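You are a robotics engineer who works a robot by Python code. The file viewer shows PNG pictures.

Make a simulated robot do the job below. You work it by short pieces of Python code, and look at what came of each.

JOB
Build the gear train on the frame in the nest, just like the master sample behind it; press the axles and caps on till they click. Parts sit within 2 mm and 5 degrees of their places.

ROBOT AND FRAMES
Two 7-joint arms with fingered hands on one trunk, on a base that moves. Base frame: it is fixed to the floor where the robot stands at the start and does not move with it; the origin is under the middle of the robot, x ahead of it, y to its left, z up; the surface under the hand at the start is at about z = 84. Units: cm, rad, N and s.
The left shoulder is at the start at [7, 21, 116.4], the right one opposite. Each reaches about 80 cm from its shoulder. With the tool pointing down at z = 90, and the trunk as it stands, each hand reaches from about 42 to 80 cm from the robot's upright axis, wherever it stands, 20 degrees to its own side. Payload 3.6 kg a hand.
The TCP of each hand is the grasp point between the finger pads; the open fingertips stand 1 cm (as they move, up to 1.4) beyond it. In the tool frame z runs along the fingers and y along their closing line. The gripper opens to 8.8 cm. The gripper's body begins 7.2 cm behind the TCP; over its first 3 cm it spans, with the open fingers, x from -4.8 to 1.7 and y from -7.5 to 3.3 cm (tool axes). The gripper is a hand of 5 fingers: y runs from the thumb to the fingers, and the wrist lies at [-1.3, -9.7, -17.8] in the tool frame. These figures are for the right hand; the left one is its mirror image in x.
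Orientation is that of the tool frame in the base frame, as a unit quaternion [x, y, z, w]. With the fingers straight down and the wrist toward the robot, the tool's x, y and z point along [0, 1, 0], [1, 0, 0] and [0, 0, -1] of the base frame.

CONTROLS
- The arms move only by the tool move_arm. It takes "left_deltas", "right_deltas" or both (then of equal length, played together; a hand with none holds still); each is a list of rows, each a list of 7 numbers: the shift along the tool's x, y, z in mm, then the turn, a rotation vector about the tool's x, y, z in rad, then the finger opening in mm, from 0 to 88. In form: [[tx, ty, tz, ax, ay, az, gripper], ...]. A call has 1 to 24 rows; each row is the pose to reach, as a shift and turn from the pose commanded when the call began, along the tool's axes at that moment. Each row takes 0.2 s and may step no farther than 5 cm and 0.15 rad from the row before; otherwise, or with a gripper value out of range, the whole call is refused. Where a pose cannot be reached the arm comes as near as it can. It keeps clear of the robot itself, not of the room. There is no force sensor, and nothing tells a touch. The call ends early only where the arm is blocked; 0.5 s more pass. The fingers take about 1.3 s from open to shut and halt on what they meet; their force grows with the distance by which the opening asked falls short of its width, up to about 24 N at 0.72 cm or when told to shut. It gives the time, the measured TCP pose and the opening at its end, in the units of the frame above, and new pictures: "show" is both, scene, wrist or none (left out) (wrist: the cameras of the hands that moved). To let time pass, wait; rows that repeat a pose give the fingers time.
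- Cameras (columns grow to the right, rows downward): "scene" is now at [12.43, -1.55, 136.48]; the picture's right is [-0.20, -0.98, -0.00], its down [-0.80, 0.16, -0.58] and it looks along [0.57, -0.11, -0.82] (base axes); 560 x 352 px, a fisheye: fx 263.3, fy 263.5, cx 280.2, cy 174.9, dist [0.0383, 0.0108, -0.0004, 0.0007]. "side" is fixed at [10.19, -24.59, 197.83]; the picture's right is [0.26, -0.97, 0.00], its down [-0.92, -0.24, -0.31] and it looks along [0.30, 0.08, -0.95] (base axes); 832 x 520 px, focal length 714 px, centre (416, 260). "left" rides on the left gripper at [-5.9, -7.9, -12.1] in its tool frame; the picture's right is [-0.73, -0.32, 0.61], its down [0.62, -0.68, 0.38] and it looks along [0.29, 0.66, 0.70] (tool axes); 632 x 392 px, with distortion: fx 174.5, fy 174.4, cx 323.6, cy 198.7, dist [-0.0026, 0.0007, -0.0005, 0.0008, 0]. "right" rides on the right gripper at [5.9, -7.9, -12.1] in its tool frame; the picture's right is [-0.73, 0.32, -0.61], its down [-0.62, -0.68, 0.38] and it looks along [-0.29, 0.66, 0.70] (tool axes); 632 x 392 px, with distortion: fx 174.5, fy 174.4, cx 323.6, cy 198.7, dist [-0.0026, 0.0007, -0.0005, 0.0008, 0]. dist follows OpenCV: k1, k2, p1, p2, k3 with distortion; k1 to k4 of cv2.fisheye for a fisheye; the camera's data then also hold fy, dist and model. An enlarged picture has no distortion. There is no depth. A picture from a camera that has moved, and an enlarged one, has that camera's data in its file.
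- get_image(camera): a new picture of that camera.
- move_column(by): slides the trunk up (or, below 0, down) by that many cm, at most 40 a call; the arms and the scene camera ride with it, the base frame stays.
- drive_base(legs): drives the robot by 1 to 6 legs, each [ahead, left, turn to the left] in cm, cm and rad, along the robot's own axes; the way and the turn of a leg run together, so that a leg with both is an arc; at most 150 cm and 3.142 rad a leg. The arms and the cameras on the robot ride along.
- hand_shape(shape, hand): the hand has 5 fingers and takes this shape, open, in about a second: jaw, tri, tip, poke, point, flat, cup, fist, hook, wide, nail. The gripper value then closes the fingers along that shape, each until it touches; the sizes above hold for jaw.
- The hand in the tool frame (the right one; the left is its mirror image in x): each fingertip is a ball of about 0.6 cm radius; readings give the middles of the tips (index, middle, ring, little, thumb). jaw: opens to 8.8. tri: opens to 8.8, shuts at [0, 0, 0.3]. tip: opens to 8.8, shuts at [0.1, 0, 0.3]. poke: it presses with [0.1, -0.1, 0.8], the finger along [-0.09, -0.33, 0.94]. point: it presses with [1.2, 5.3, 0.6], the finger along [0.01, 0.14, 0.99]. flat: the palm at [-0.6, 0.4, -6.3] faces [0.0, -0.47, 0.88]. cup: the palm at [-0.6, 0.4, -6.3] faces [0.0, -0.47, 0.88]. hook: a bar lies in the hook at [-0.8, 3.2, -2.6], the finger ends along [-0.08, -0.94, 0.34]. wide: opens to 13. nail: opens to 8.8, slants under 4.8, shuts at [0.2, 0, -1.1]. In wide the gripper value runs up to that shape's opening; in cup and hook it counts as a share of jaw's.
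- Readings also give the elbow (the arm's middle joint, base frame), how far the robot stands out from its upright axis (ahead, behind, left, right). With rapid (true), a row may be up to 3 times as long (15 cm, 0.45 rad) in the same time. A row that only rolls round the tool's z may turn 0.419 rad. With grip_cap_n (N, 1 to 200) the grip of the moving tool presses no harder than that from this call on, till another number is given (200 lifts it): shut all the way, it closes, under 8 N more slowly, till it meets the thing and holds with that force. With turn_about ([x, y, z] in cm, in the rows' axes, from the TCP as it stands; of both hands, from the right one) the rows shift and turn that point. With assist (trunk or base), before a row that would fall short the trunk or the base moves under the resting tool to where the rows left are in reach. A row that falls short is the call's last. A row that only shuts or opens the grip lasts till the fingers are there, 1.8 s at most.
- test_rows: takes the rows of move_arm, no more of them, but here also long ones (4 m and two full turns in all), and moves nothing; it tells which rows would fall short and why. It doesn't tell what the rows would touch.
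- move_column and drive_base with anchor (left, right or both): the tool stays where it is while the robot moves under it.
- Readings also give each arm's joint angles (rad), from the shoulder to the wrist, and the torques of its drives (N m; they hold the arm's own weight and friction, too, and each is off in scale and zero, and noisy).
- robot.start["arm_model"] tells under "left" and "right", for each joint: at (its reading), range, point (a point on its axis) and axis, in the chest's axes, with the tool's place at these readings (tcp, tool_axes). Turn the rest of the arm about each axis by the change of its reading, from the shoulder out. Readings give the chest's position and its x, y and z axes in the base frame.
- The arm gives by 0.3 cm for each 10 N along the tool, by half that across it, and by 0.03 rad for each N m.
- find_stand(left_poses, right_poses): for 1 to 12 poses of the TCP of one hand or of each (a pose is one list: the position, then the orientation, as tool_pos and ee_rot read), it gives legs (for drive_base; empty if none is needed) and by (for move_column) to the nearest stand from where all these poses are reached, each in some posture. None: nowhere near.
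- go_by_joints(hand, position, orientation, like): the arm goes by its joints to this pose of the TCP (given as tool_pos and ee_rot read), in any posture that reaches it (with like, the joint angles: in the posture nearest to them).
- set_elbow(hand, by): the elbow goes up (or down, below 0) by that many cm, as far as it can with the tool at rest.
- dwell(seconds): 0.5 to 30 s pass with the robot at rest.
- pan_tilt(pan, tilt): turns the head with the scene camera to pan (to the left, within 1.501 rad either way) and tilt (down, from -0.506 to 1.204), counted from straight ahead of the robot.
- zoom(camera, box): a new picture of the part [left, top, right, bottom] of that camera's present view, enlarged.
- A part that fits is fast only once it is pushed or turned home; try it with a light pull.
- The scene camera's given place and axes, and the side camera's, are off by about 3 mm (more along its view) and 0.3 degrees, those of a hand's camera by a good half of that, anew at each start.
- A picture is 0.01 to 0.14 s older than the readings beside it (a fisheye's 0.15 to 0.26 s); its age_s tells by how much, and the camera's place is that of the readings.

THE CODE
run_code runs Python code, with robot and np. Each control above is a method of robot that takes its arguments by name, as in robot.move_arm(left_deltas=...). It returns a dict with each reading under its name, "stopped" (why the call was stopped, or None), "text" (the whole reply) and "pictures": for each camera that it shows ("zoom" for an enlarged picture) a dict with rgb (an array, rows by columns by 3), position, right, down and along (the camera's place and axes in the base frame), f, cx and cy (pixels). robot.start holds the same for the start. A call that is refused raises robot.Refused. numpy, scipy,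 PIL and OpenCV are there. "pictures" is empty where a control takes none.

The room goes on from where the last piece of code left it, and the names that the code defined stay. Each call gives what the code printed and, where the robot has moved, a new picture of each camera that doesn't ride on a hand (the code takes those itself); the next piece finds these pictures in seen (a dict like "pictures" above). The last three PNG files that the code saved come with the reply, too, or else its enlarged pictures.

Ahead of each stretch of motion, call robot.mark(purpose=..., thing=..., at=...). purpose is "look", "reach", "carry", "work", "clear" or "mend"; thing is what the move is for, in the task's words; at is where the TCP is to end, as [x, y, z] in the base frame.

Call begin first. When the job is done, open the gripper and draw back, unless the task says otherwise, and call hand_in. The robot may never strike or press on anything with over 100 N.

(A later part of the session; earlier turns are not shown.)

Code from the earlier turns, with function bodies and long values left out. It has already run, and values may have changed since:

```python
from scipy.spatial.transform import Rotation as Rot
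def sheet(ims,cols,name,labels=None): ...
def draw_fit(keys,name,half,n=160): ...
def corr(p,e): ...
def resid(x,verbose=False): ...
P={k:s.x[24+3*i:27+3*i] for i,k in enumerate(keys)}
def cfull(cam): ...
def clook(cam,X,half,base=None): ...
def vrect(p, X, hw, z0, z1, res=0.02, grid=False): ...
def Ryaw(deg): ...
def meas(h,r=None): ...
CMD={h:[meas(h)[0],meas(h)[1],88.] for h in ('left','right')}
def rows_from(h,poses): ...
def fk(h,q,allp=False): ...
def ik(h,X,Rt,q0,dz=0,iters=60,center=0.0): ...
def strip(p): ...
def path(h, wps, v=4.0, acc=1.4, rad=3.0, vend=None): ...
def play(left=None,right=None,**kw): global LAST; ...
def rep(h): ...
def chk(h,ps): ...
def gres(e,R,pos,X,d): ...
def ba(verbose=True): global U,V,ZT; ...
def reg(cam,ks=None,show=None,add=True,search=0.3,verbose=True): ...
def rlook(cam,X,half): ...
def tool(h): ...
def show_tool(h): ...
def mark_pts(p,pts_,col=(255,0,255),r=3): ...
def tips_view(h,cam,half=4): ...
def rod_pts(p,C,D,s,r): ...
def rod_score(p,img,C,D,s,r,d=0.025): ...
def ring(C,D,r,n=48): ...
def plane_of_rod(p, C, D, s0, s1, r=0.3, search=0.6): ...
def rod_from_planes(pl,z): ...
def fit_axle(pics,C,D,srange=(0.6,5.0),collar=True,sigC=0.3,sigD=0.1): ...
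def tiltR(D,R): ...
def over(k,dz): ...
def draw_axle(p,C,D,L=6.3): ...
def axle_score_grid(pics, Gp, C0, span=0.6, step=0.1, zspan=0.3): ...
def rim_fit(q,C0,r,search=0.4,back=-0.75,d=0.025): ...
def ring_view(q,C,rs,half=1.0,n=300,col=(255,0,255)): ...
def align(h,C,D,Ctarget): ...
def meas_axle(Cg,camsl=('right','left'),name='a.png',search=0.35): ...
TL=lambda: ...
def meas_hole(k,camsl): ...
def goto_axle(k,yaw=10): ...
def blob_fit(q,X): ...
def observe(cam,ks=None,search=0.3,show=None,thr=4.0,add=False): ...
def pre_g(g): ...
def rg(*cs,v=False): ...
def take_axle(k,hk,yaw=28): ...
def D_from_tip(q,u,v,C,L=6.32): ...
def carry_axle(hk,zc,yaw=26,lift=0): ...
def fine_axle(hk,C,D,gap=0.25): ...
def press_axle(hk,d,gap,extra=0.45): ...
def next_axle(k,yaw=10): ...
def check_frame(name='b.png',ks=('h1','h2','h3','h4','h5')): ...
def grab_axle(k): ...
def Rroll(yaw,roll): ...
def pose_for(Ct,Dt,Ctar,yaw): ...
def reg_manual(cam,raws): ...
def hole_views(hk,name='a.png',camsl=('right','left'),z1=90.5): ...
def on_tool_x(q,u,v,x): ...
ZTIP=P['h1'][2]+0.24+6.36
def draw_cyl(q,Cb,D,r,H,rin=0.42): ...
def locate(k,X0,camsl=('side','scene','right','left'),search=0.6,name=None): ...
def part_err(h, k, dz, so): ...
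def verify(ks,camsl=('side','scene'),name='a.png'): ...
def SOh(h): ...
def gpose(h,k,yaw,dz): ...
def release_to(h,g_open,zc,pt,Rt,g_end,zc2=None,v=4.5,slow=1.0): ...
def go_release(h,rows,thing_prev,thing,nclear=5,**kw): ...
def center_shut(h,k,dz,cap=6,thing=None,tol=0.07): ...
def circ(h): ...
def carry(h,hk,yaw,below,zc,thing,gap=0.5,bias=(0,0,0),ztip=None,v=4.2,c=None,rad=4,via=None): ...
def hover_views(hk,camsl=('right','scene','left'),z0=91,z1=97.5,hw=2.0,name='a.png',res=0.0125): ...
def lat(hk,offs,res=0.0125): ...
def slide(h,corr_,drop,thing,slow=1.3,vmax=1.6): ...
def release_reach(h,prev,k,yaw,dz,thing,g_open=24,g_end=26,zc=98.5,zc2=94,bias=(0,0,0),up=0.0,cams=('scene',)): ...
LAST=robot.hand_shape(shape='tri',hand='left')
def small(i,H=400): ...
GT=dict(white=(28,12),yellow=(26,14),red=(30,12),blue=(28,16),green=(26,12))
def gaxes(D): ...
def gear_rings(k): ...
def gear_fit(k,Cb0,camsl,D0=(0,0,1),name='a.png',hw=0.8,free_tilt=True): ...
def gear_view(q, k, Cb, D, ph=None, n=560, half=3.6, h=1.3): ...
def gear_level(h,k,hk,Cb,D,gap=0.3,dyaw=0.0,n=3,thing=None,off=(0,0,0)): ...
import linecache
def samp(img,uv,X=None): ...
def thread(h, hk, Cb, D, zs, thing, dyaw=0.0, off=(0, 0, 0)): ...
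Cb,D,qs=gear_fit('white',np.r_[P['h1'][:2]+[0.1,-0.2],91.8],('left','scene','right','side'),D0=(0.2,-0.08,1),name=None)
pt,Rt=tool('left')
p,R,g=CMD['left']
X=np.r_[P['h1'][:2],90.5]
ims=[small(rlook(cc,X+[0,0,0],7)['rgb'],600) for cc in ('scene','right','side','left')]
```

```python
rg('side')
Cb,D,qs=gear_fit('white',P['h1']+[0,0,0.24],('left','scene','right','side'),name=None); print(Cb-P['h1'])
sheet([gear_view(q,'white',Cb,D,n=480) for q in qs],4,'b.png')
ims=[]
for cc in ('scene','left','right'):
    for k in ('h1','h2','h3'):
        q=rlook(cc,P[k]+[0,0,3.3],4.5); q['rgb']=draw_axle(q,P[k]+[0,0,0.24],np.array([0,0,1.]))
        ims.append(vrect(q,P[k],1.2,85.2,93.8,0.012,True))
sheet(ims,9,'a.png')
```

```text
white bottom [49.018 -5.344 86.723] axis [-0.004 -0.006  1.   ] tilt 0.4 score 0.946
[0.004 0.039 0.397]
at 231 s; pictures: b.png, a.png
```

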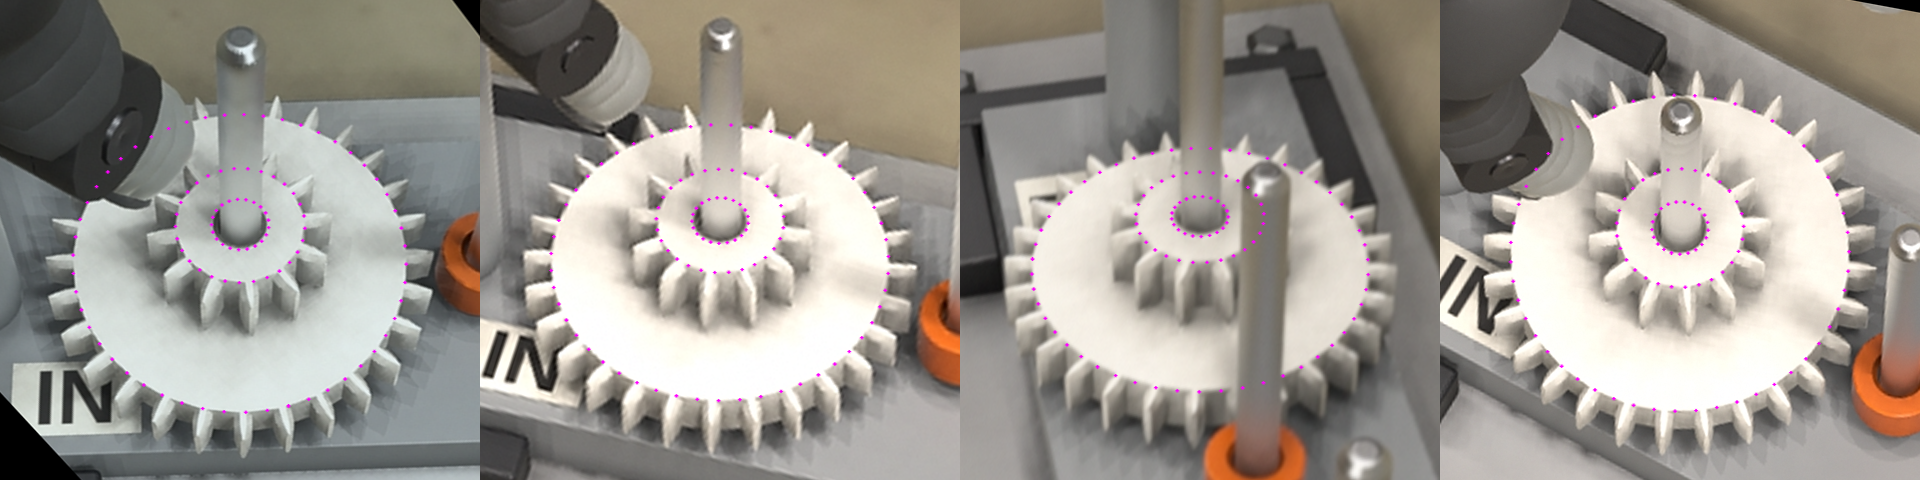

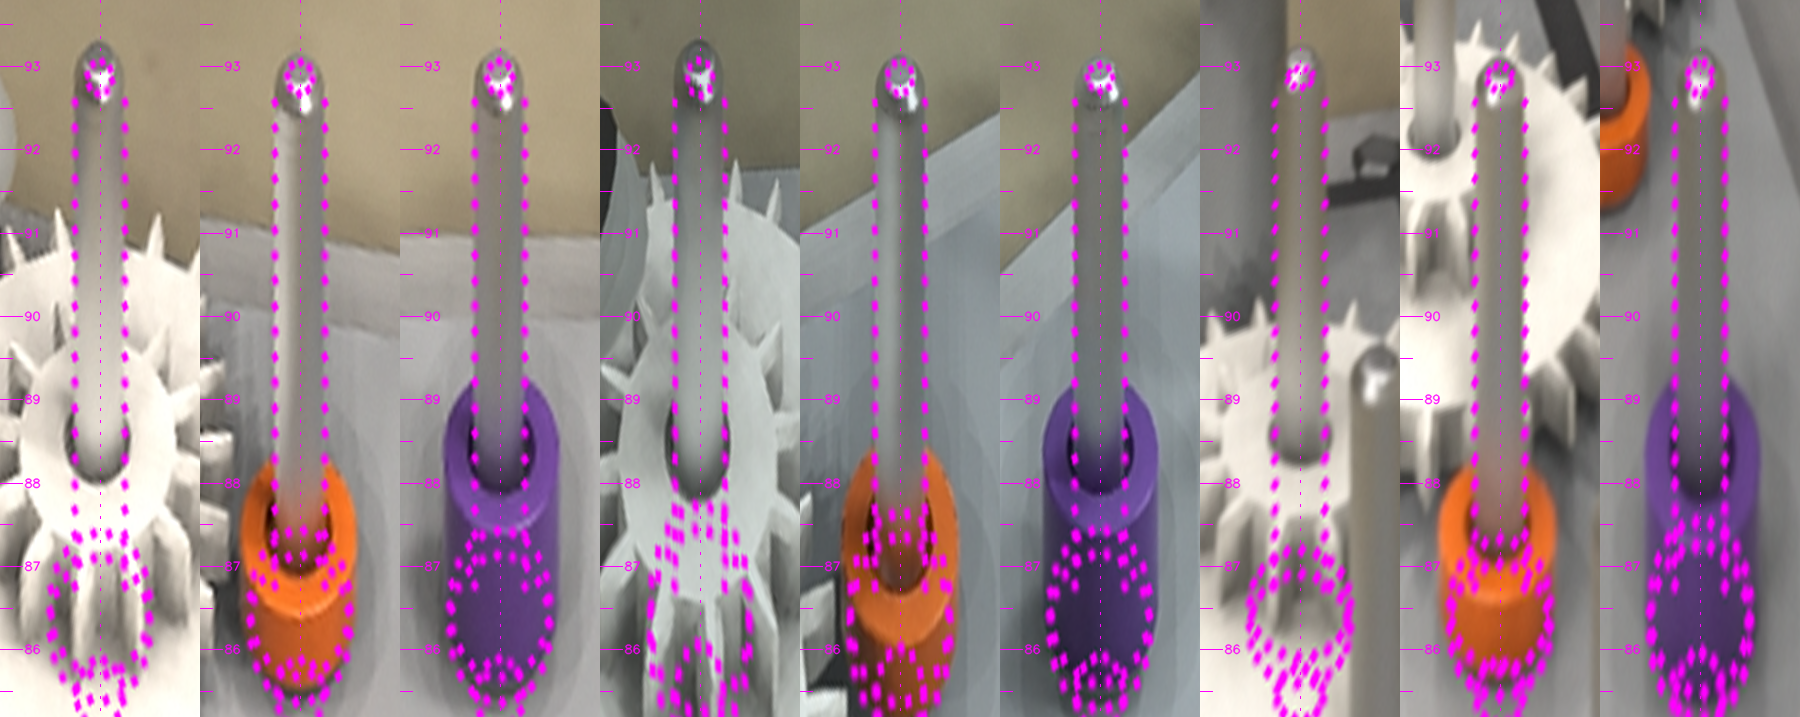

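```python
out=[]
for i in range(40,90):
    src=''.join(linecache.getlines('code%d'%i))
    if "purpose='work'" in src: out.append((i,src))
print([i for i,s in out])
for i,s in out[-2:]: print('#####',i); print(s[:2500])
```

```text
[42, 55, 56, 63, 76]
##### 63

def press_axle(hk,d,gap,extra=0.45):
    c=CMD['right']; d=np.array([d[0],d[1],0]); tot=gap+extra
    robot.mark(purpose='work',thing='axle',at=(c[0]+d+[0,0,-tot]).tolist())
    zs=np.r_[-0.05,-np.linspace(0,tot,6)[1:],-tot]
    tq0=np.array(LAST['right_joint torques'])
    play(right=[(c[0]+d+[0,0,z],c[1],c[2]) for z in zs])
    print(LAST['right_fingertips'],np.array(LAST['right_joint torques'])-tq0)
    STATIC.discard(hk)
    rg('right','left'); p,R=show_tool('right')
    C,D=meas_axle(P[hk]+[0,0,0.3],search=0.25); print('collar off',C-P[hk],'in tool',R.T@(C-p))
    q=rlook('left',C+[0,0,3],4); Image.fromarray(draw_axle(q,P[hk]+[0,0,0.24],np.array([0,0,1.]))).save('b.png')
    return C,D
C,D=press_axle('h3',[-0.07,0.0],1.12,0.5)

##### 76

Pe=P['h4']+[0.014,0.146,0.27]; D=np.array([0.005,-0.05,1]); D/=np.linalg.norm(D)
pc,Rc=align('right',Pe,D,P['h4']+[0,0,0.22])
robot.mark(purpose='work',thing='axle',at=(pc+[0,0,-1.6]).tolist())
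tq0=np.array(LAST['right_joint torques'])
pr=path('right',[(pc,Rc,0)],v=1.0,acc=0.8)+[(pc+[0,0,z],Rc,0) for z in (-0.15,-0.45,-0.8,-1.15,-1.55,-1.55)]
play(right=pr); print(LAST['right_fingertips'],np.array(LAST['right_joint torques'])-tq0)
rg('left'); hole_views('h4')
at 231 s; pictures: none, as the robot has not moved
```

```python
p,R=tool('left'); ti=np.array(LAST['left_fingertips'][0]); Xi=p+R@ti; print('index now',Xi,'thumb',p+R@np.array(LAST['left_fingertips'][4]))
top=np.r_[P['h1'][:2]+[0,0.03],ZTIP+0.16]
c=CMD['left']; hov=c[0]+(top+[0,0,0.55+0.45]-Xi)
robot.mark(purpose='mend',thing='axle 1, out of its click',at=hov.tolist())
rows=path('left',[((c[0]+hov)/2+[0,0,0.35],c[1],c[2]),(hov,c[1],c[2])],v=1.5,acc=0.8,rad=1.5)
if chk('left',rows): play(left=rows+[rows[-1]])
rg('scene','left','right'); p,R=show_tool('left'); ft=np.array(LAST['left_fingertips']); print(ft)
print('index minus top',p+R@ft[0]-top,'middle',p+R@ft[1]-top)
sheet([vrect(rlook(cc,top,2.5),top,2,top[2]-2,top[2]+2.5,0.01,True) for cc in ('right','left','scene')],3,'b.png')
```

```text
index now [51.71  -7.298 94.434] thumb [47.45  -4.103 93.865]
left t 232.3 pos [47.06 -3.42 93.92] err [-0.171  0.23  -0.008] rot err [-0.004 -0.004 -0.002] open 4.09 q [ 1.6   0.92 -1.84  2.32  0.74 -0.86  1.25] chest z 116.1
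left cam-tool [47.016 -3.365 93.969] minus cmd [-0.214  0.285  0.04 ] minus reading [-0.044  0.055  0.049] rot [-0.003 -0.004 -0.   ]
[[-0.65  2.65  0.39]
 [ 0.73  2.71  0.26]
 [ 2.13 -0.57 -4.7 ]
 [ 3.06 -0.64 -5.08]
 [ 0.01 -2.66  0.17]]
index minus top [-0.021  0.068  0.936] middle [0.72  1.24  0.883]
at 232 s; pictures: scene, side, b.png
```

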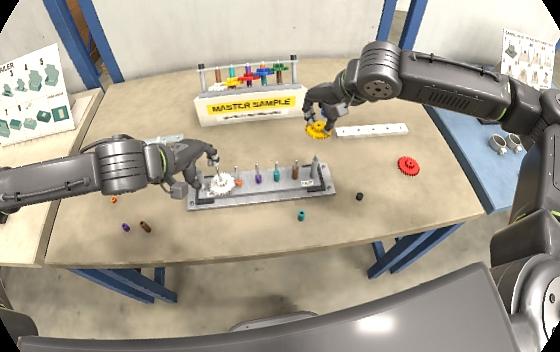

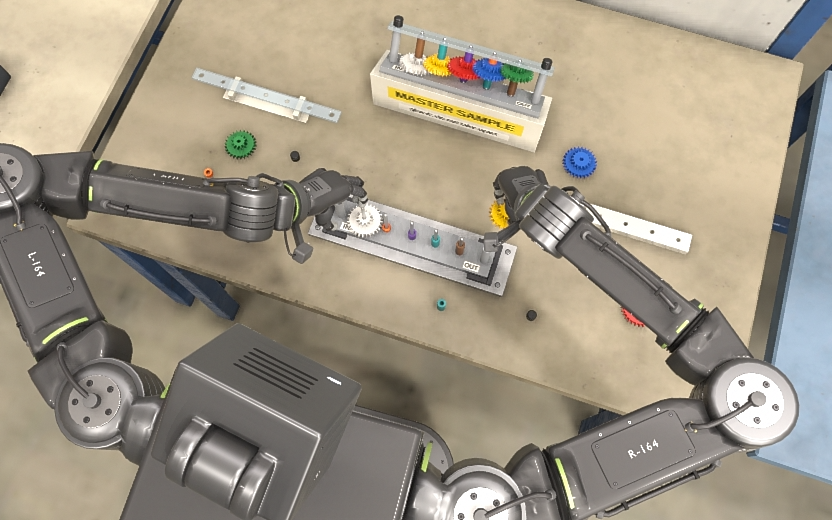

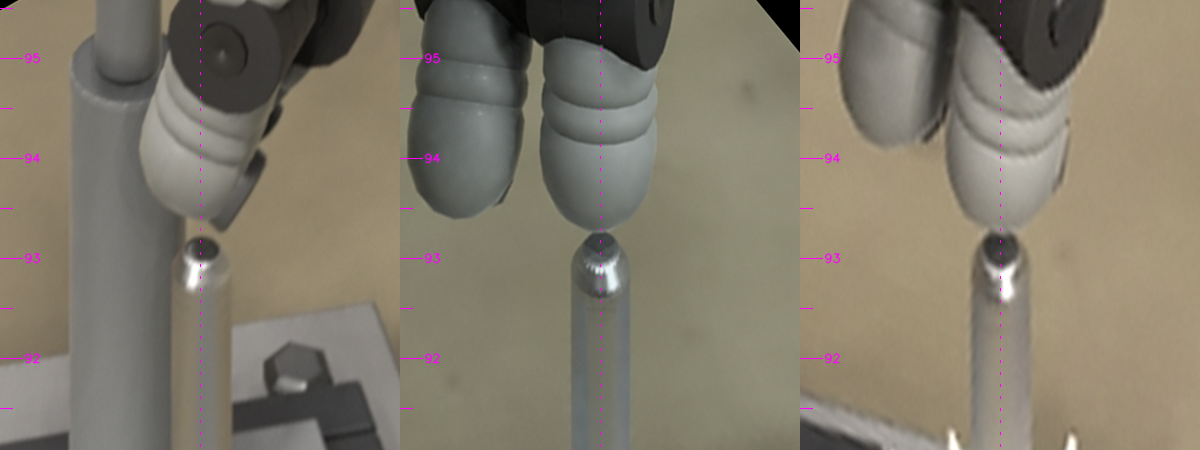

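```python
c=CMD['left']; d=np.array([0.03,-0.04,0]); tot=1.1
robot.mark(purpose='work',thing='axle 1, pressed till it clicks',at=(c[0]+d-[0,0,tot]).tolist())
tq0=np.array(LAST['left_joint torques'])
play(left=[(c[0]+d-[0,0,z],c[1],c[2]) for z in (0.2,0.45,0.7,0.9,1.1,1.1)])
print(LAST['left_fingertips'],np.array(LAST['left_joint torques'])-tq0)
rg('scene','left','right','side'); show_tool('left')
sheet([vrect(rlook(cc,top,2.5),top,2,top[2]-2,top[2]+2.5,0.01,True) for cc in ('right','left','scene')],3,'b.png')
Cb,D,qs=gear_fit('white',P['h1']+[0,0,0.3],('left','scene','right'),name='a.png'); print(Cb-P['h1'])
```

```text
left t 233.8 pos [47.14 -3.42 93.17] err [-0.121  0.27   0.342] rot err [-0.01  -0.012 -0.001] open 4.17 q [ 1.61  0.92 -1.87  2.31  0.7  -0.84  1.28] chest z 115.8
[[-0.65, 2.65, 0.39], [0.73, 2.71, 0.26], [2.13, -0.57, -4.7], [3.06, -0.64, -5.08], [0.02, -2.79, 0.23]] [-3.92 -1.08 -3.49 -0.68  0.65 -0.59 -0.05]
left cam-tool [47.08  -3.449 93.227] minus cmd [-0.181  0.241  0.399] minus reading [-0.06  -0.029  0.057] rot [-0.008 -0.013  0.001]
white bottom [49.018 -5.353 86.606] axis [-0.001 -0.004  1.   ] tilt 0.3 score 0.702
[0.004 0.03  0.28 ]
at 234 s; pictures: scene, side, b.png, a.png
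```

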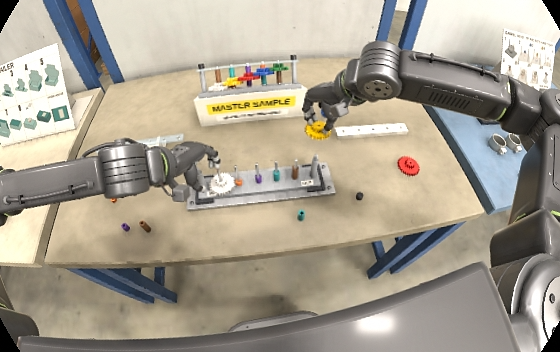

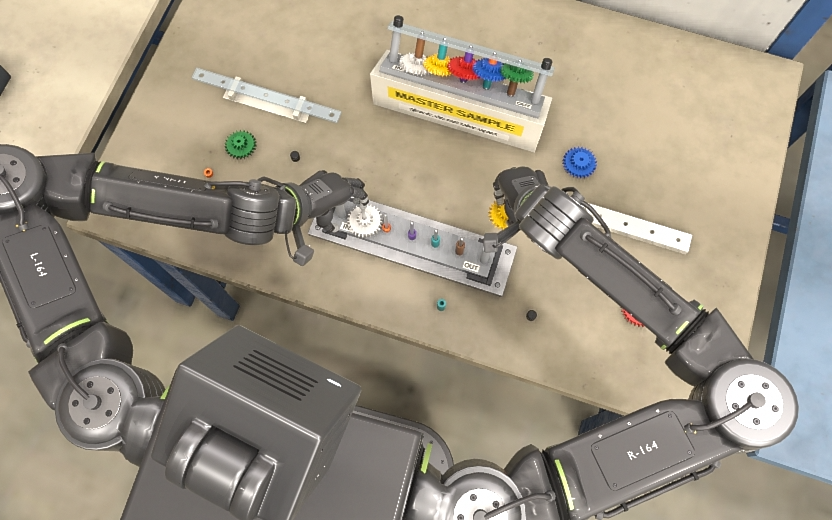

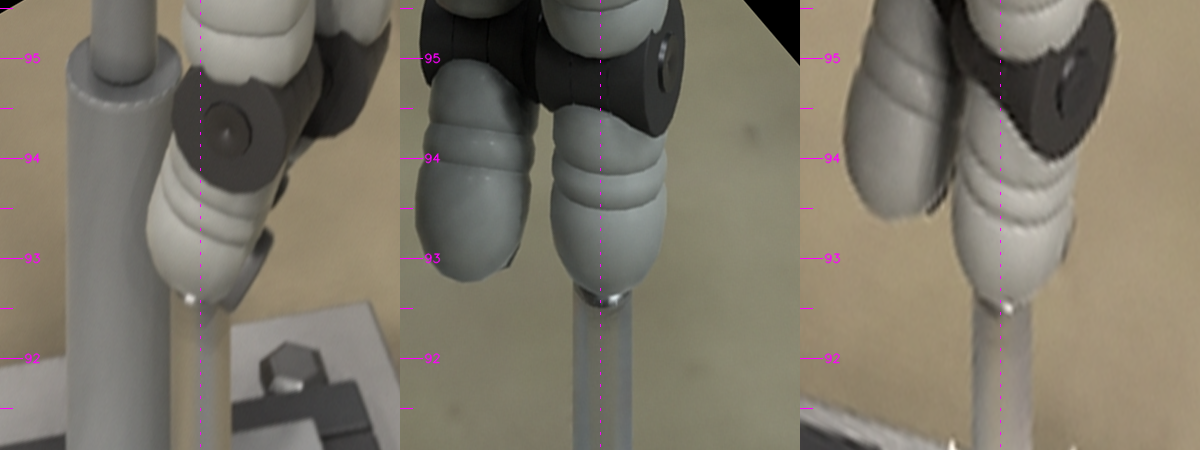

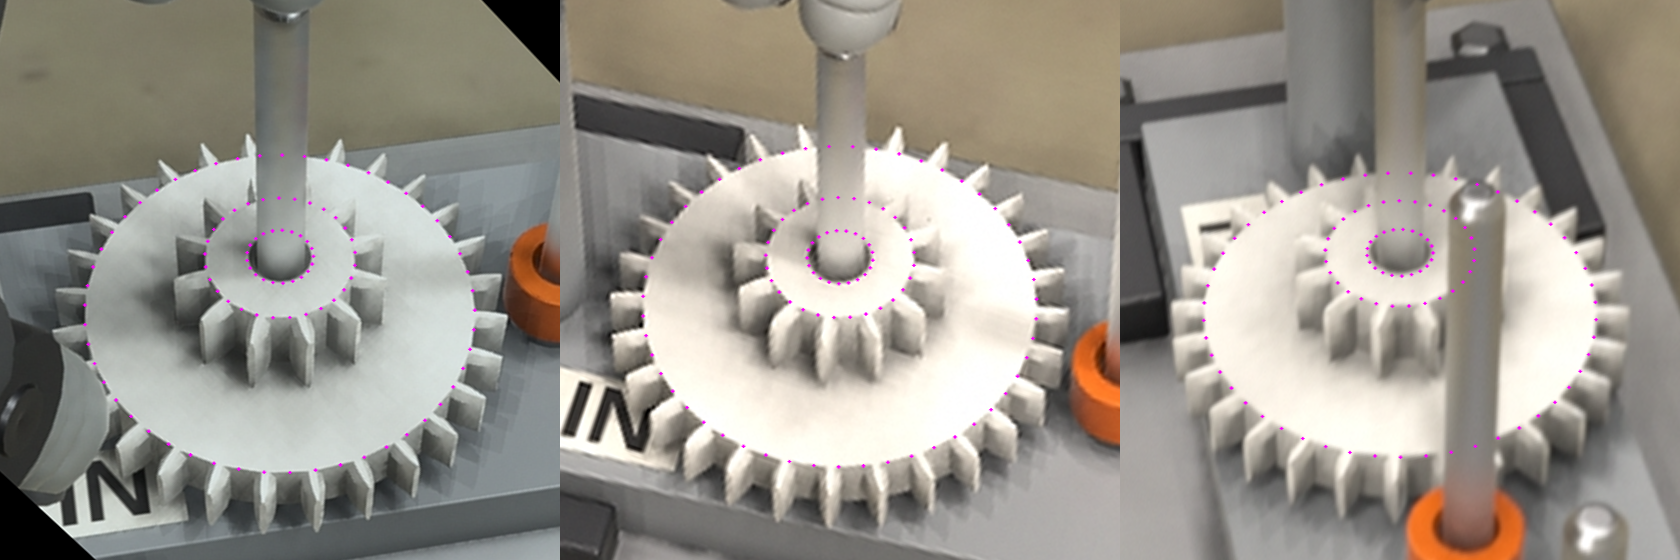

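```python
pt,Rt=tool('right'); c,r,zb=circ('right'); print(c,r,LAST['right_fingertips'])
Cy,Dy,qs=gear_fit('yellow',pt+Rt@np.r_[c,1.75],('right','scene','left'),name='a.png')
def grip_report(h,Cb,D):
    pt,Rt=tool(h); print('in tool',Rt.T@(Cb-pt),Rt.T@D)
    for i in (0,1,4):
        v=pt+Rt@np.array(LAST[h+'_fingertips'][i])-Cb; print('  ball',i,'height',round(v@D,2),'radius',round(np.linalg.norm(v-D*(v@D)),2))
grip_report('right',Cy,Dy)
```

```text
[-0.051 -0.38 ] 1.8969414486058456 [[0.83, 1.3, 0.33], [-0.65, 1.42, 0.28], [-2.1, -0.35, -5.33], [-3.08, -0.5, -5.87], [0.11, -2.27, 0.15]]
yellow bottom [ 52.38  -27.429  95.734] axis [ 0.016 -0.031  0.999] tilt 2.0 score 0.513
in tool [ 0.235 -0.383  1.771] [-0.035 -0.003 -0.999]
  ball 0 height 1.41 radius 1.81
  ball 1 height 1.52 radius 1.99
  ball 4 height 1.63 radius 1.88
at 234 s; pictures: a.png
```

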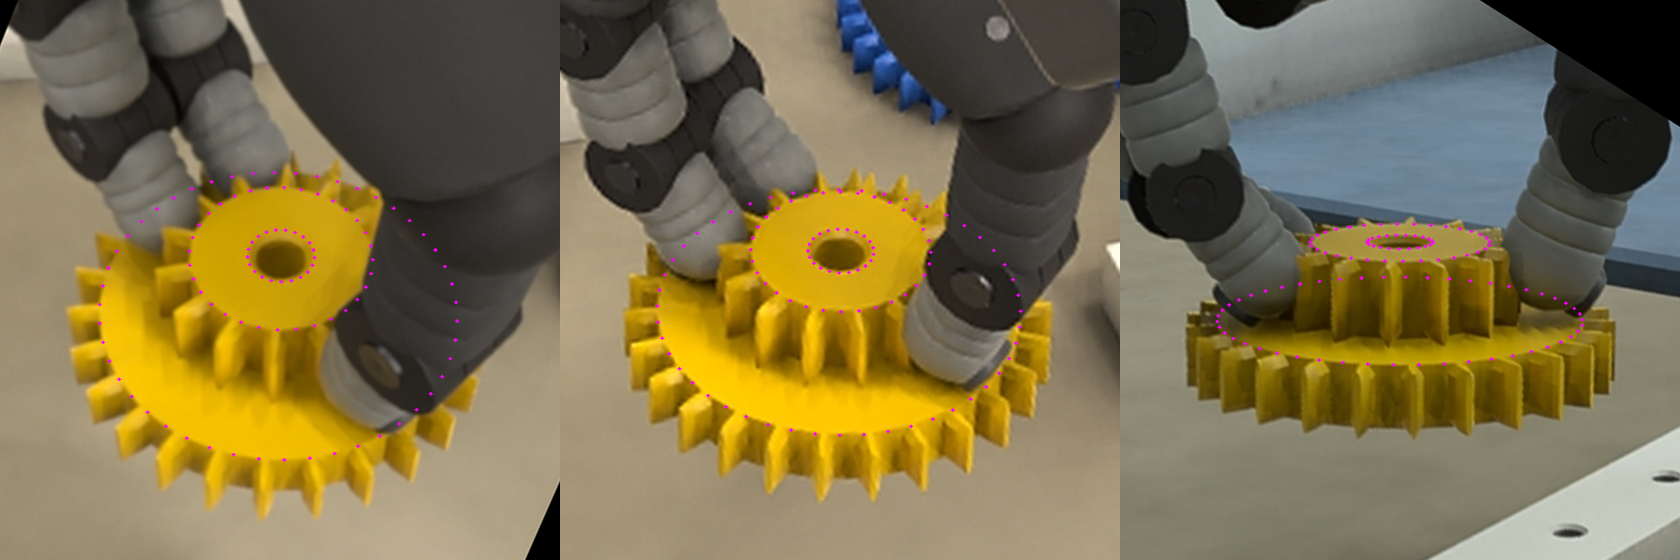

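```python
def gear_phase(qs,k,Cb,D,which):
    z=GT[k][which]; hh=(0.78,1.76)[which]; r0=z*0.1-0.25; a,b=gaxes(D)
    t=np.linspace(0,2*np.pi,720,endpoint=False); e=np.cos(t)[:,None]*a+np.sin(t)[:,None]*b; out=[]
    for q in qs:
        im=q['rgb'].astype(float)
        ref=samp(im,q,Cb+D*hh+e*(r0-0.12)); med=np.median(ref,0)
        okm=np.linalg.norm(ref-med,axis=1)<0.22*np.linalg.norm(med)
        F=0
        for dr in (0.08,0.15,0.22):
            v=samp(im,q,Cb+D*(hh-dr*0.1)+e*(r0+dr)); s=np.exp(-(np.linalg.norm(v-ref,axis=1)/(0.10*np.linalg.norm(med)))**2)
            s=(s-s[okm].mean())*okm; F+=(s*np.exp(1j*z*t)).mean()/3
        out.append(F)
    print(k,('wheel','pinion')[which],[(round(np.degrees(np.angle(F))/z,1),round(abs(F),3)) for F in out],'pitch',round(360/z,1))
    return np.degrees(np.angle(sum(out)))/z
Cw,Dw,qw=gear_fit('white',P['h1']+[0,0,0.27],('left','scene','right','side'),name=None)
pw=[gear_phase(qw,'white',Cw,Dw,i) for i in (0,1)]
py=[gear_phase(qs,'yellow',Cy,Dy,i) for i in (0,1)]
print(pw,py)
sheet([gear_view(q,'white',Cw,Dw,pw,n=480) for q in qw]+[gear_view(q,'yellow',Cy,Dy,py,n=480) for q in qs],4,'a.png')
```

```text
white bottom [49.015 -5.353 86.606] axis [ 0.    -0.004  1.   ] tilt 0.2 score 0.955
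white wheel [(np.float64(-4.3), np.float64(0.121)), (np.float64(-4.3), np.float64(0.154)), (np.float64(-4.5), np.float64(0.097)), (np.float64(-4.3), np.float64(0.137))] pitch 12.9
white pinion [(np.float64(3.0), np.float64(0.133)), (np.float64(2.4), np.float64(0.168)), (np.float64(1.4), np.float64(0.091)), (np.float64(1.9), np.float64(0.163))] pitch 30.0
yellow wheel [(np.float64(2.8), np.float64(0.005)), (np.float64(0.9), np.float64(0.012)), (np.float64(6.9), np.float64(0.013))] pitch 13.8
yellow pinion [(np.float64(-12.3), np.float64(0.071)), (np.float64(-12.1), np.float64(0.072)), (np.float64(-11.3), np.float64(0.03))] pitch 25.7
[np.float64(-4.3600343394174965), np.float64(2.253232422499163)] [np.float64(3.7859819531782937), np.float64(-12.03946534645007)]
at 234 s; pictures: a.png
```

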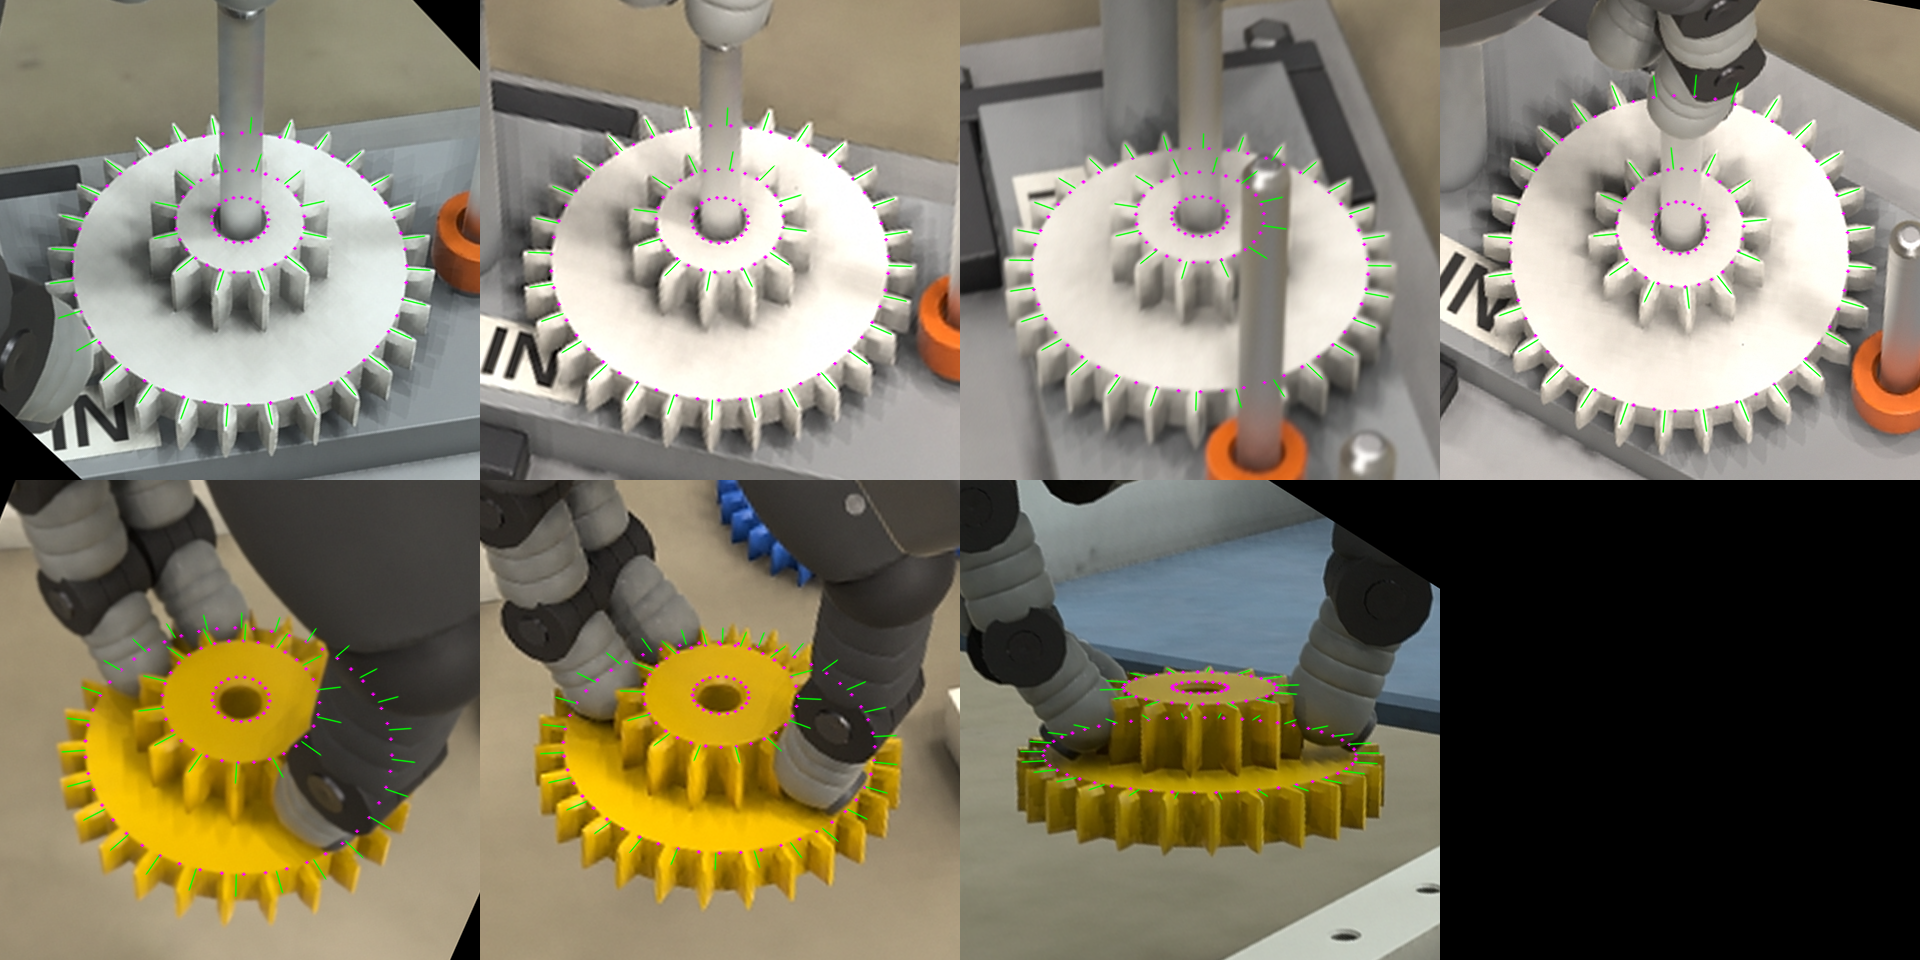

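```python
def gear_phase(qs,k,Cb,D,which):
    z=GT[k][which]; hh=(0.78,1.76)[which]; r0=z*0.1-0.25; a,b=gaxes(D)
    t=np.linspace(0,2*np.pi,720,endpoint=False); e=np.cos(t)[:,None]*a+np.sin(t)[:,None]*b; out=[]
    for q in qs:
        im=q['rgb'].astype(float)
        med=np.median(samp(im,q,Cb+D*1.79+e*(GT[k][1]*0.1-0.45)),0)
        ref=samp(im,q,Cb+D*hh+e*(r0-0.12))
        okm=np.linalg.norm(ref-med,axis=1)<0.2*np.linalg.norm(med)
        F=0
        if okm.sum()>60:
          for dr in (0.08,0.15,0.22):
            v=samp(im,q,Cb+D*(hh-dr*0.1)+e*(r0+dr)); s=np.exp(-(np.linalg.norm(v-ref,axis=1)/(0.12*np.linalg.norm(med)))**2)
            s=(s-s[okm].mean())*okm; F+=(s*np.exp(1j*z*t)).mean()/3
        out.append(F)
    print(k,('wheel','pinion')[which],[(float(round(np.degrees(np.angle(F))/z,1)),float(round(abs(F),3))) for F in out],'pitch',round(360/z,1))
    return float(np.degrees(np.angle(sum(out)))/z)
def mesh_turn(kA,phA,hA,kB,phB,hB):
    # turn (deg, ccw) of gear B that puts its wheel's teeth into the gaps of A's pinion
    d=P[hB]-P[hA]; al=np.degrees(np.arctan2(d[1],d[0])); p1=360/GT[kA][1]; p2=360/GT[kB][0]
    f=0.5-(phA-al)/p1-(phB-al-180)/p2
    return ((f+0.5)%1-0.5)*p2
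pw=[gear_phase(qw,'white',Cw,Dw,i) for i in (0,1)]
py=[gear_phase(qs,'yellow',Cy,Dy,i) for i in (0,1)]
print(pw,py,mesh_turn('white',pw[1],'h1','yellow',py[0],'h2'))
sheet([gear_view(q,'yellow',Cy,Dy,py,n=600) for q in qs],3,'a.png')
```

```text
white wheel [(-4.3, 0.129), (-4.3, 0.164), (-4.5, 0.11), (-4.3, 0.147)] pitch 12.9
white pinion [(2.9, 0.125), (2.2, 0.165), (2.0, 0.102), (1.8, 0.168)] pitch 30.0
yellow wheel [(1.2, 0.02), (0.7, 0.05), (0.0, 0.0)] pitch 13.8
yellow pinion [(-12.3, 0.088), (-12.1, 0.089), (-11.5, 0.021)] pitch 25.7
[-4.367207419223869, 2.199091699066734] [0.8297649486792198, -12.115743193488774] 6.674474104674557
at 234 s; pictures: a.png
```

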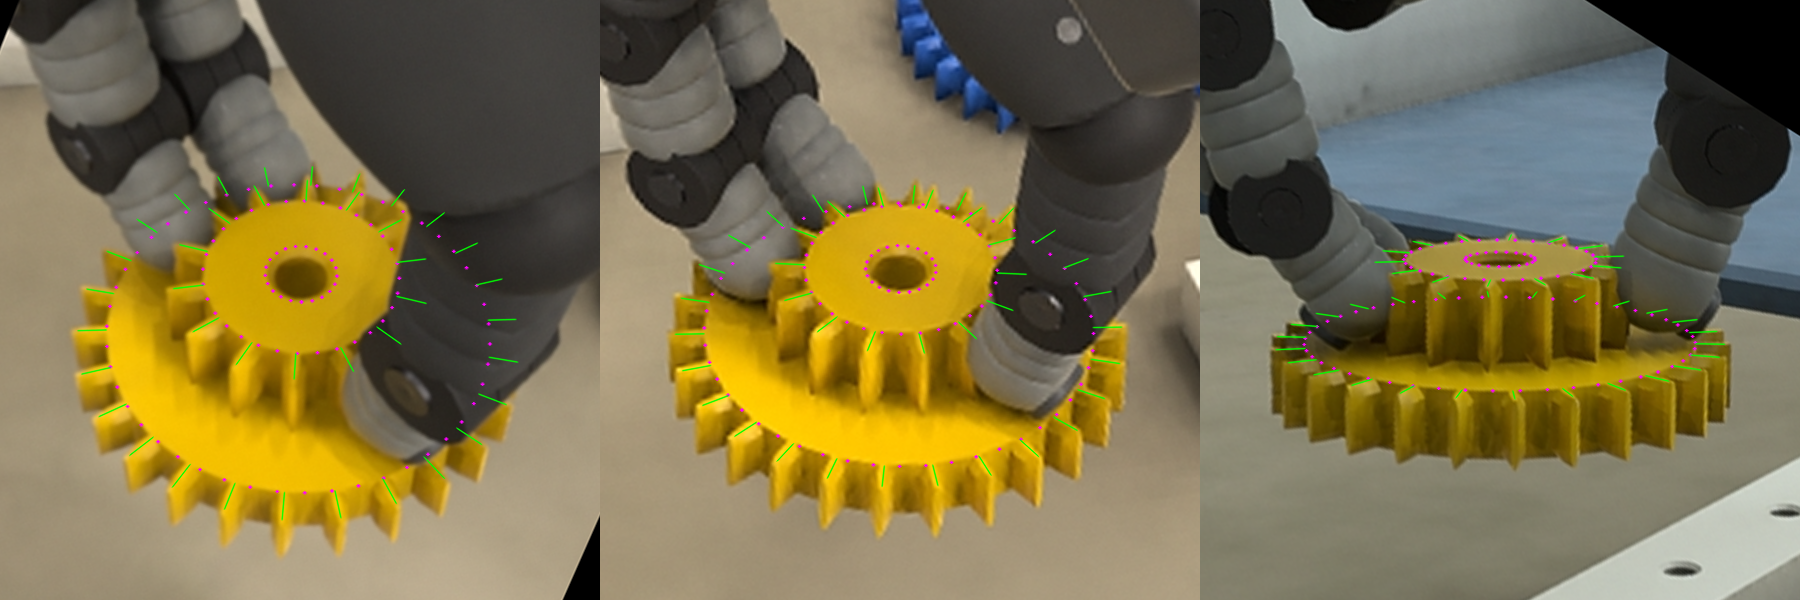

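```python
def gear_target(h,hk,Cb,D,z,dyaw=0.0,off=(0,0,0)):
    p,R=tool(h); Rc=Rot.from_euler('z',dyaw,degrees=True).as_matrix()@tiltR(D,np.eye(3)).T
    return CMD[h][0]+(np.r_[P[hk][:2],z]+off+Rc@(p-Cb)-p),Rc@CMD[h][1]
c=CMD['left']; Rw=Ryaw(-42); pw_=np.array([44.5,10.5,99.0])
rl=path('left',[(c[0]+[0,0,4.2],c[1],c[2]),(pw_,Rw,26)],v=3.5,acc=1.3,rad=2.5)
pr,Rr=gear_target('right','h2',Cy,Dy,ZTIP+0.4,dyaw=-7.2)
c=CMD['right']
rr=[tuple(c)]*3+path('right',[(pr+[0,0,1.9],Rr,0),(pr,Rr,0)],v=3.2,acc=1.1,rad=2.0); rr+=[rr[-1]]
print(len(rl),len(rr),np.array([r[0] for r in rr]).round(1))
pb,Rb=gpose('left','brA',-42,0.55)
print(chk('left',rl+[(pb,Rb,26)]))
robot.mark(purpose='carry',thing='yellow gear to axle 2 (right hand); left hand draws back',at=pr.tolist())
if chk('right',rr) and chk('left',rl): play(left=rl,right=rr)
rg('scene','left','right','side'); show_tool('right'); print(LAST['right_fingertips'])
Cy,Dy,qs=gear_fit('yellow',np.r_[P['h2'][:2],ZTIP+0.4],('right','scene','left'),name='a.png'); print(Cy-P['h2']); grip_report('right',Cy,Dy)
py=gear_phase(qs,'yellow',Cy,Dy,0)
Cw,Dw,qw=gear_fit('white',P['h1']+[0,0,0.27],('left','side'),name=None); pw=gear_phase(qw,'white',Cw,Dw,1); print(Cw-P['h1'])
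print('turn',mesh_turn('white',pw,'h1','yellow',py,'h2'))
ims=[]
for cc in ('left','scene'):
    for k in ('h1','h2','h3'):
        q=rlook(cc,P[k]+[0,0,3.3],4.5); q['rgb']=draw_axle(q,P[k]+[0,0,0.24],np.array([0,0,1.]))
        ims.append(vrect(q,P[k],1.2,85.2,93.8,0.012,True))
sheet(ims,9,'b.png')
```

```text
8 14 [[ 53.  -27.5  97.5]
 [ 53.  -27.5  97.5]
 [ 53.  -27.5  97.5]
 [ 52.9 -26.9  97.5]
 [ 52.6 -25.5  97.4]
 [ 52.1 -23.1  97.4]
 [ 51.6 -20.3  97.3]
 [ 51.  -17.5  97.2]
 [ 50.4 -14.6  97.1]
 [ 49.9 -11.8  97.1]
 [ 49.4  -9.6  96.9]
 [ 49.4  -9.2  95.6]
 [ 49.4  -9.2  95.1]
 [ 49.4  -9.2  95.1]]
True
left t 237.8 pos [44.53 10.83 99.  ] err [0.03 0.33 0.  ] rot err [-0.003 -0.004 -0.004] open 2.52 q [ 1.94  1.38 -1.94  2.34  1.45 -0.89  0.28] chest z 115.86
right t 237.8 pos [49.41 -9.26 95.17] err [ 0.045 -0.016  0.07 ] rot err [-0.005 -0.004  0.004] open 2.16 q [ 1.74  0.43 -1.84  2.08  0.94 -1.21  1.45] chest z 115.86
right cam-tool [49.352 -9.356 95.15 ] minus cmd [-0.013 -0.112  0.051] minus reading [-0.058 -0.096 -0.02 ] rot [-0.005 -0.001  0.004]
[[0.74, 1.23, 0.31], [-0.82, 1.3, 0.29], [-2.1, -0.35, -5.33], [-3.07, -0.46, -5.9], [-0.04, -2.32, 0.26]]
yellow bottom [48.892 -9.225 93.463] axis [-0.018 -0.011  1.   ] tilt 1.2 score 0.349
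[ 0.119 -0.05   7.137]
in tool [ 0.354 -0.381  1.675] [-0.044 -0.022 -0.999]
  ball 0 height 1.31 radius 1.7
  ball 1 height 1.4 radius 2.04
  ball 4 height 1.47 radius 1.94
yellow wheel [(-0.7, 0.049), (6.4, 0.014), (-3.3, 0.039)] pitch 13.8
white bottom [49.022 -5.351 86.602] axis [0.001 0.001 1.   ] tilt 0.1 score 0.355
white pinion [(2.6, 0.12), (6.1, 0.028)] pitch 30.0
[0.008 0.032 0.276]
turn -4.733044452115697
at 238 s; pictures: scene, side, a.png, b.png
```

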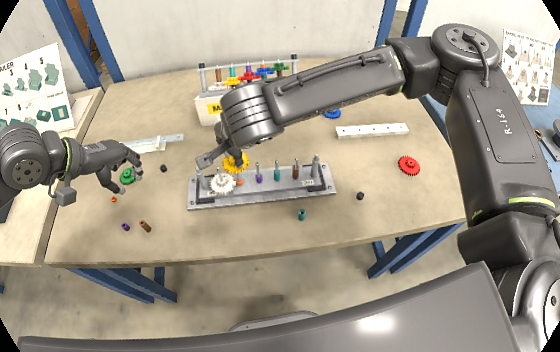

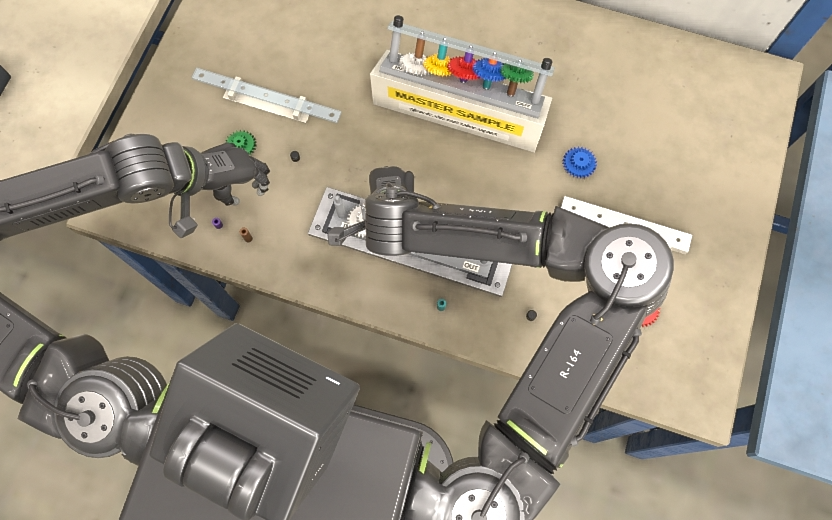

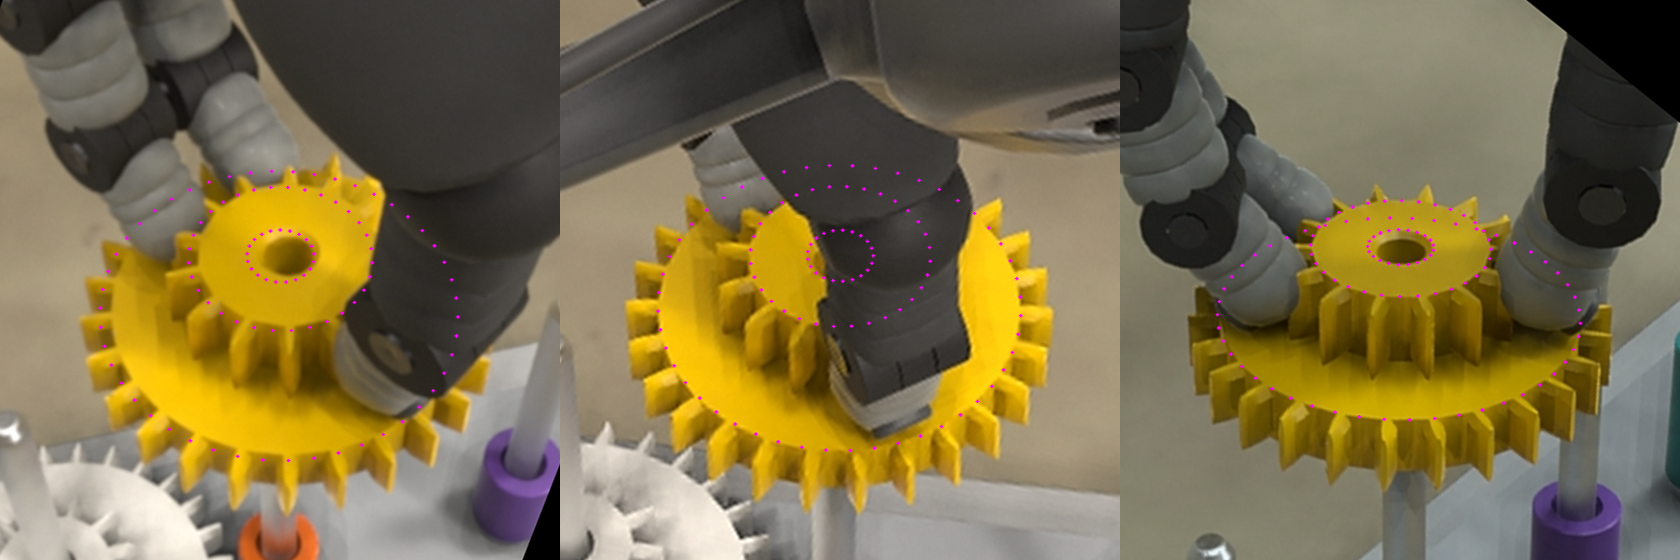

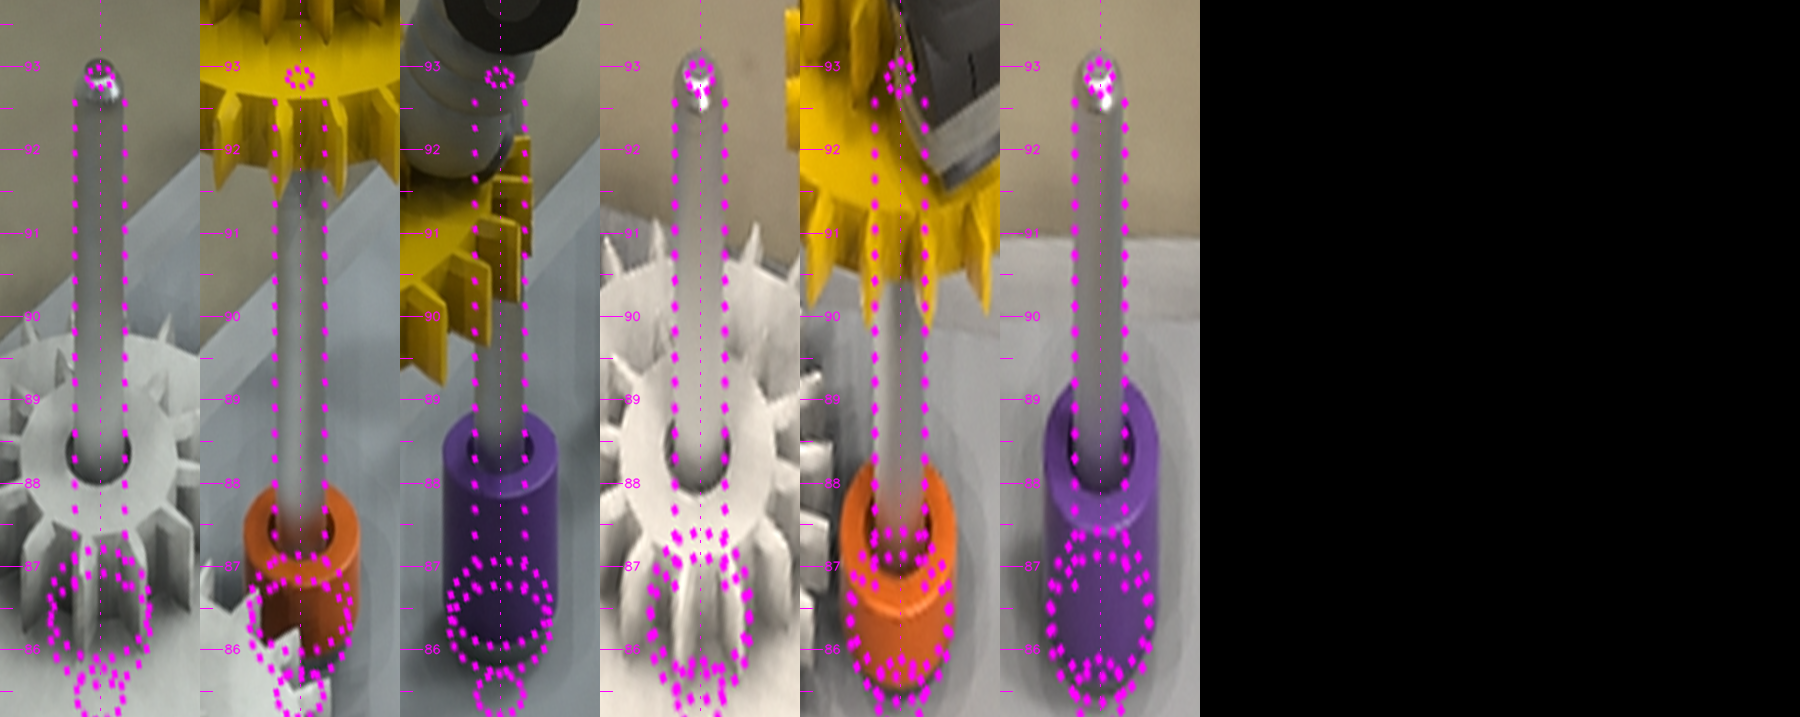

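```python
rg('scene','left','right',v=True)
ims=[]
for cc in ('right',):
    for k in ('h1','h2','h3'):
        q=rlook(cc,P[k]+[0,0,3.3],4.5); q['rgb']=draw_axle(q,P[k]+[0,0,0.24],np.array([0,0,1.]))
        ims.append(vrect(q,P[k],1.2,85.2,93.8,0.012,True))
sheet(ims,9,'b.png')
Cy,Dy,qs=gear_fit('yellow',np.r_[P['h2'][:2],ZTIP+0.4],('right','left'),name='a.png'); print(Cy-P['h2']); grip_report('right',Cy,Dy)
py=gear_phase(qs,'yellow',Cy,Dy,0)
print('turn',mesh_turn('white',2.3,'h1','yellow',py,'h2'))
sheet([gear_view(q,'yellow',Cy,Dy,(py,None),n=600) for q in qs+[rlook('scene',Cy+[0,0,1],4.2)]],3,'a.png')
print(robot.get_image(camera='scene')['pictures']['scene'].get('age_s'))
```

```text
scene reg ['b1', 'b2', 'b3', 'b4', 'brA', 'capA', 'capB', 'green', 'orA', 'puA', 'red', 'teA'] G world [ 0.008 -0.001 -0.02 ] [ 0.034  0.017 -0.008] max 0.041
left reg ['b1', 'b2', 'brA', 'capA', 'capB', 'green', 'orA', 'puA', 'teA'] G world [-0.051  0.029  0.134] [-0.051  0.02   0.062] max 0.016
right reg ['b1', 'b2', 'blue', 'brA', 'capA', 'green', 'orA', 'puA'] G world [-0.073 -0.003  0.024] [ 0.074  0.075 -0.02 ] max 0.063
yellow bottom [49.015 -9.393 93.349] axis [-0.021  0.003  1.   ] tilt 1.2 score 0.312
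[ 0.242 -0.218  7.023]
in tool [ 0.159 -0.326  1.796] [-0.029 -0.019 -0.999]
  ball 0 height 1.44 radius 1.7
  ball 1 height 1.5 radius 1.9
  ball 4 height 1.58 radius 1.97
yellow wheel [(-3.5, 0.051), (-3.2, 0.041)] pitch 13.8
turn -3.0281517948159054
0.226
at 238 s; pictures: b.png, a.png
```

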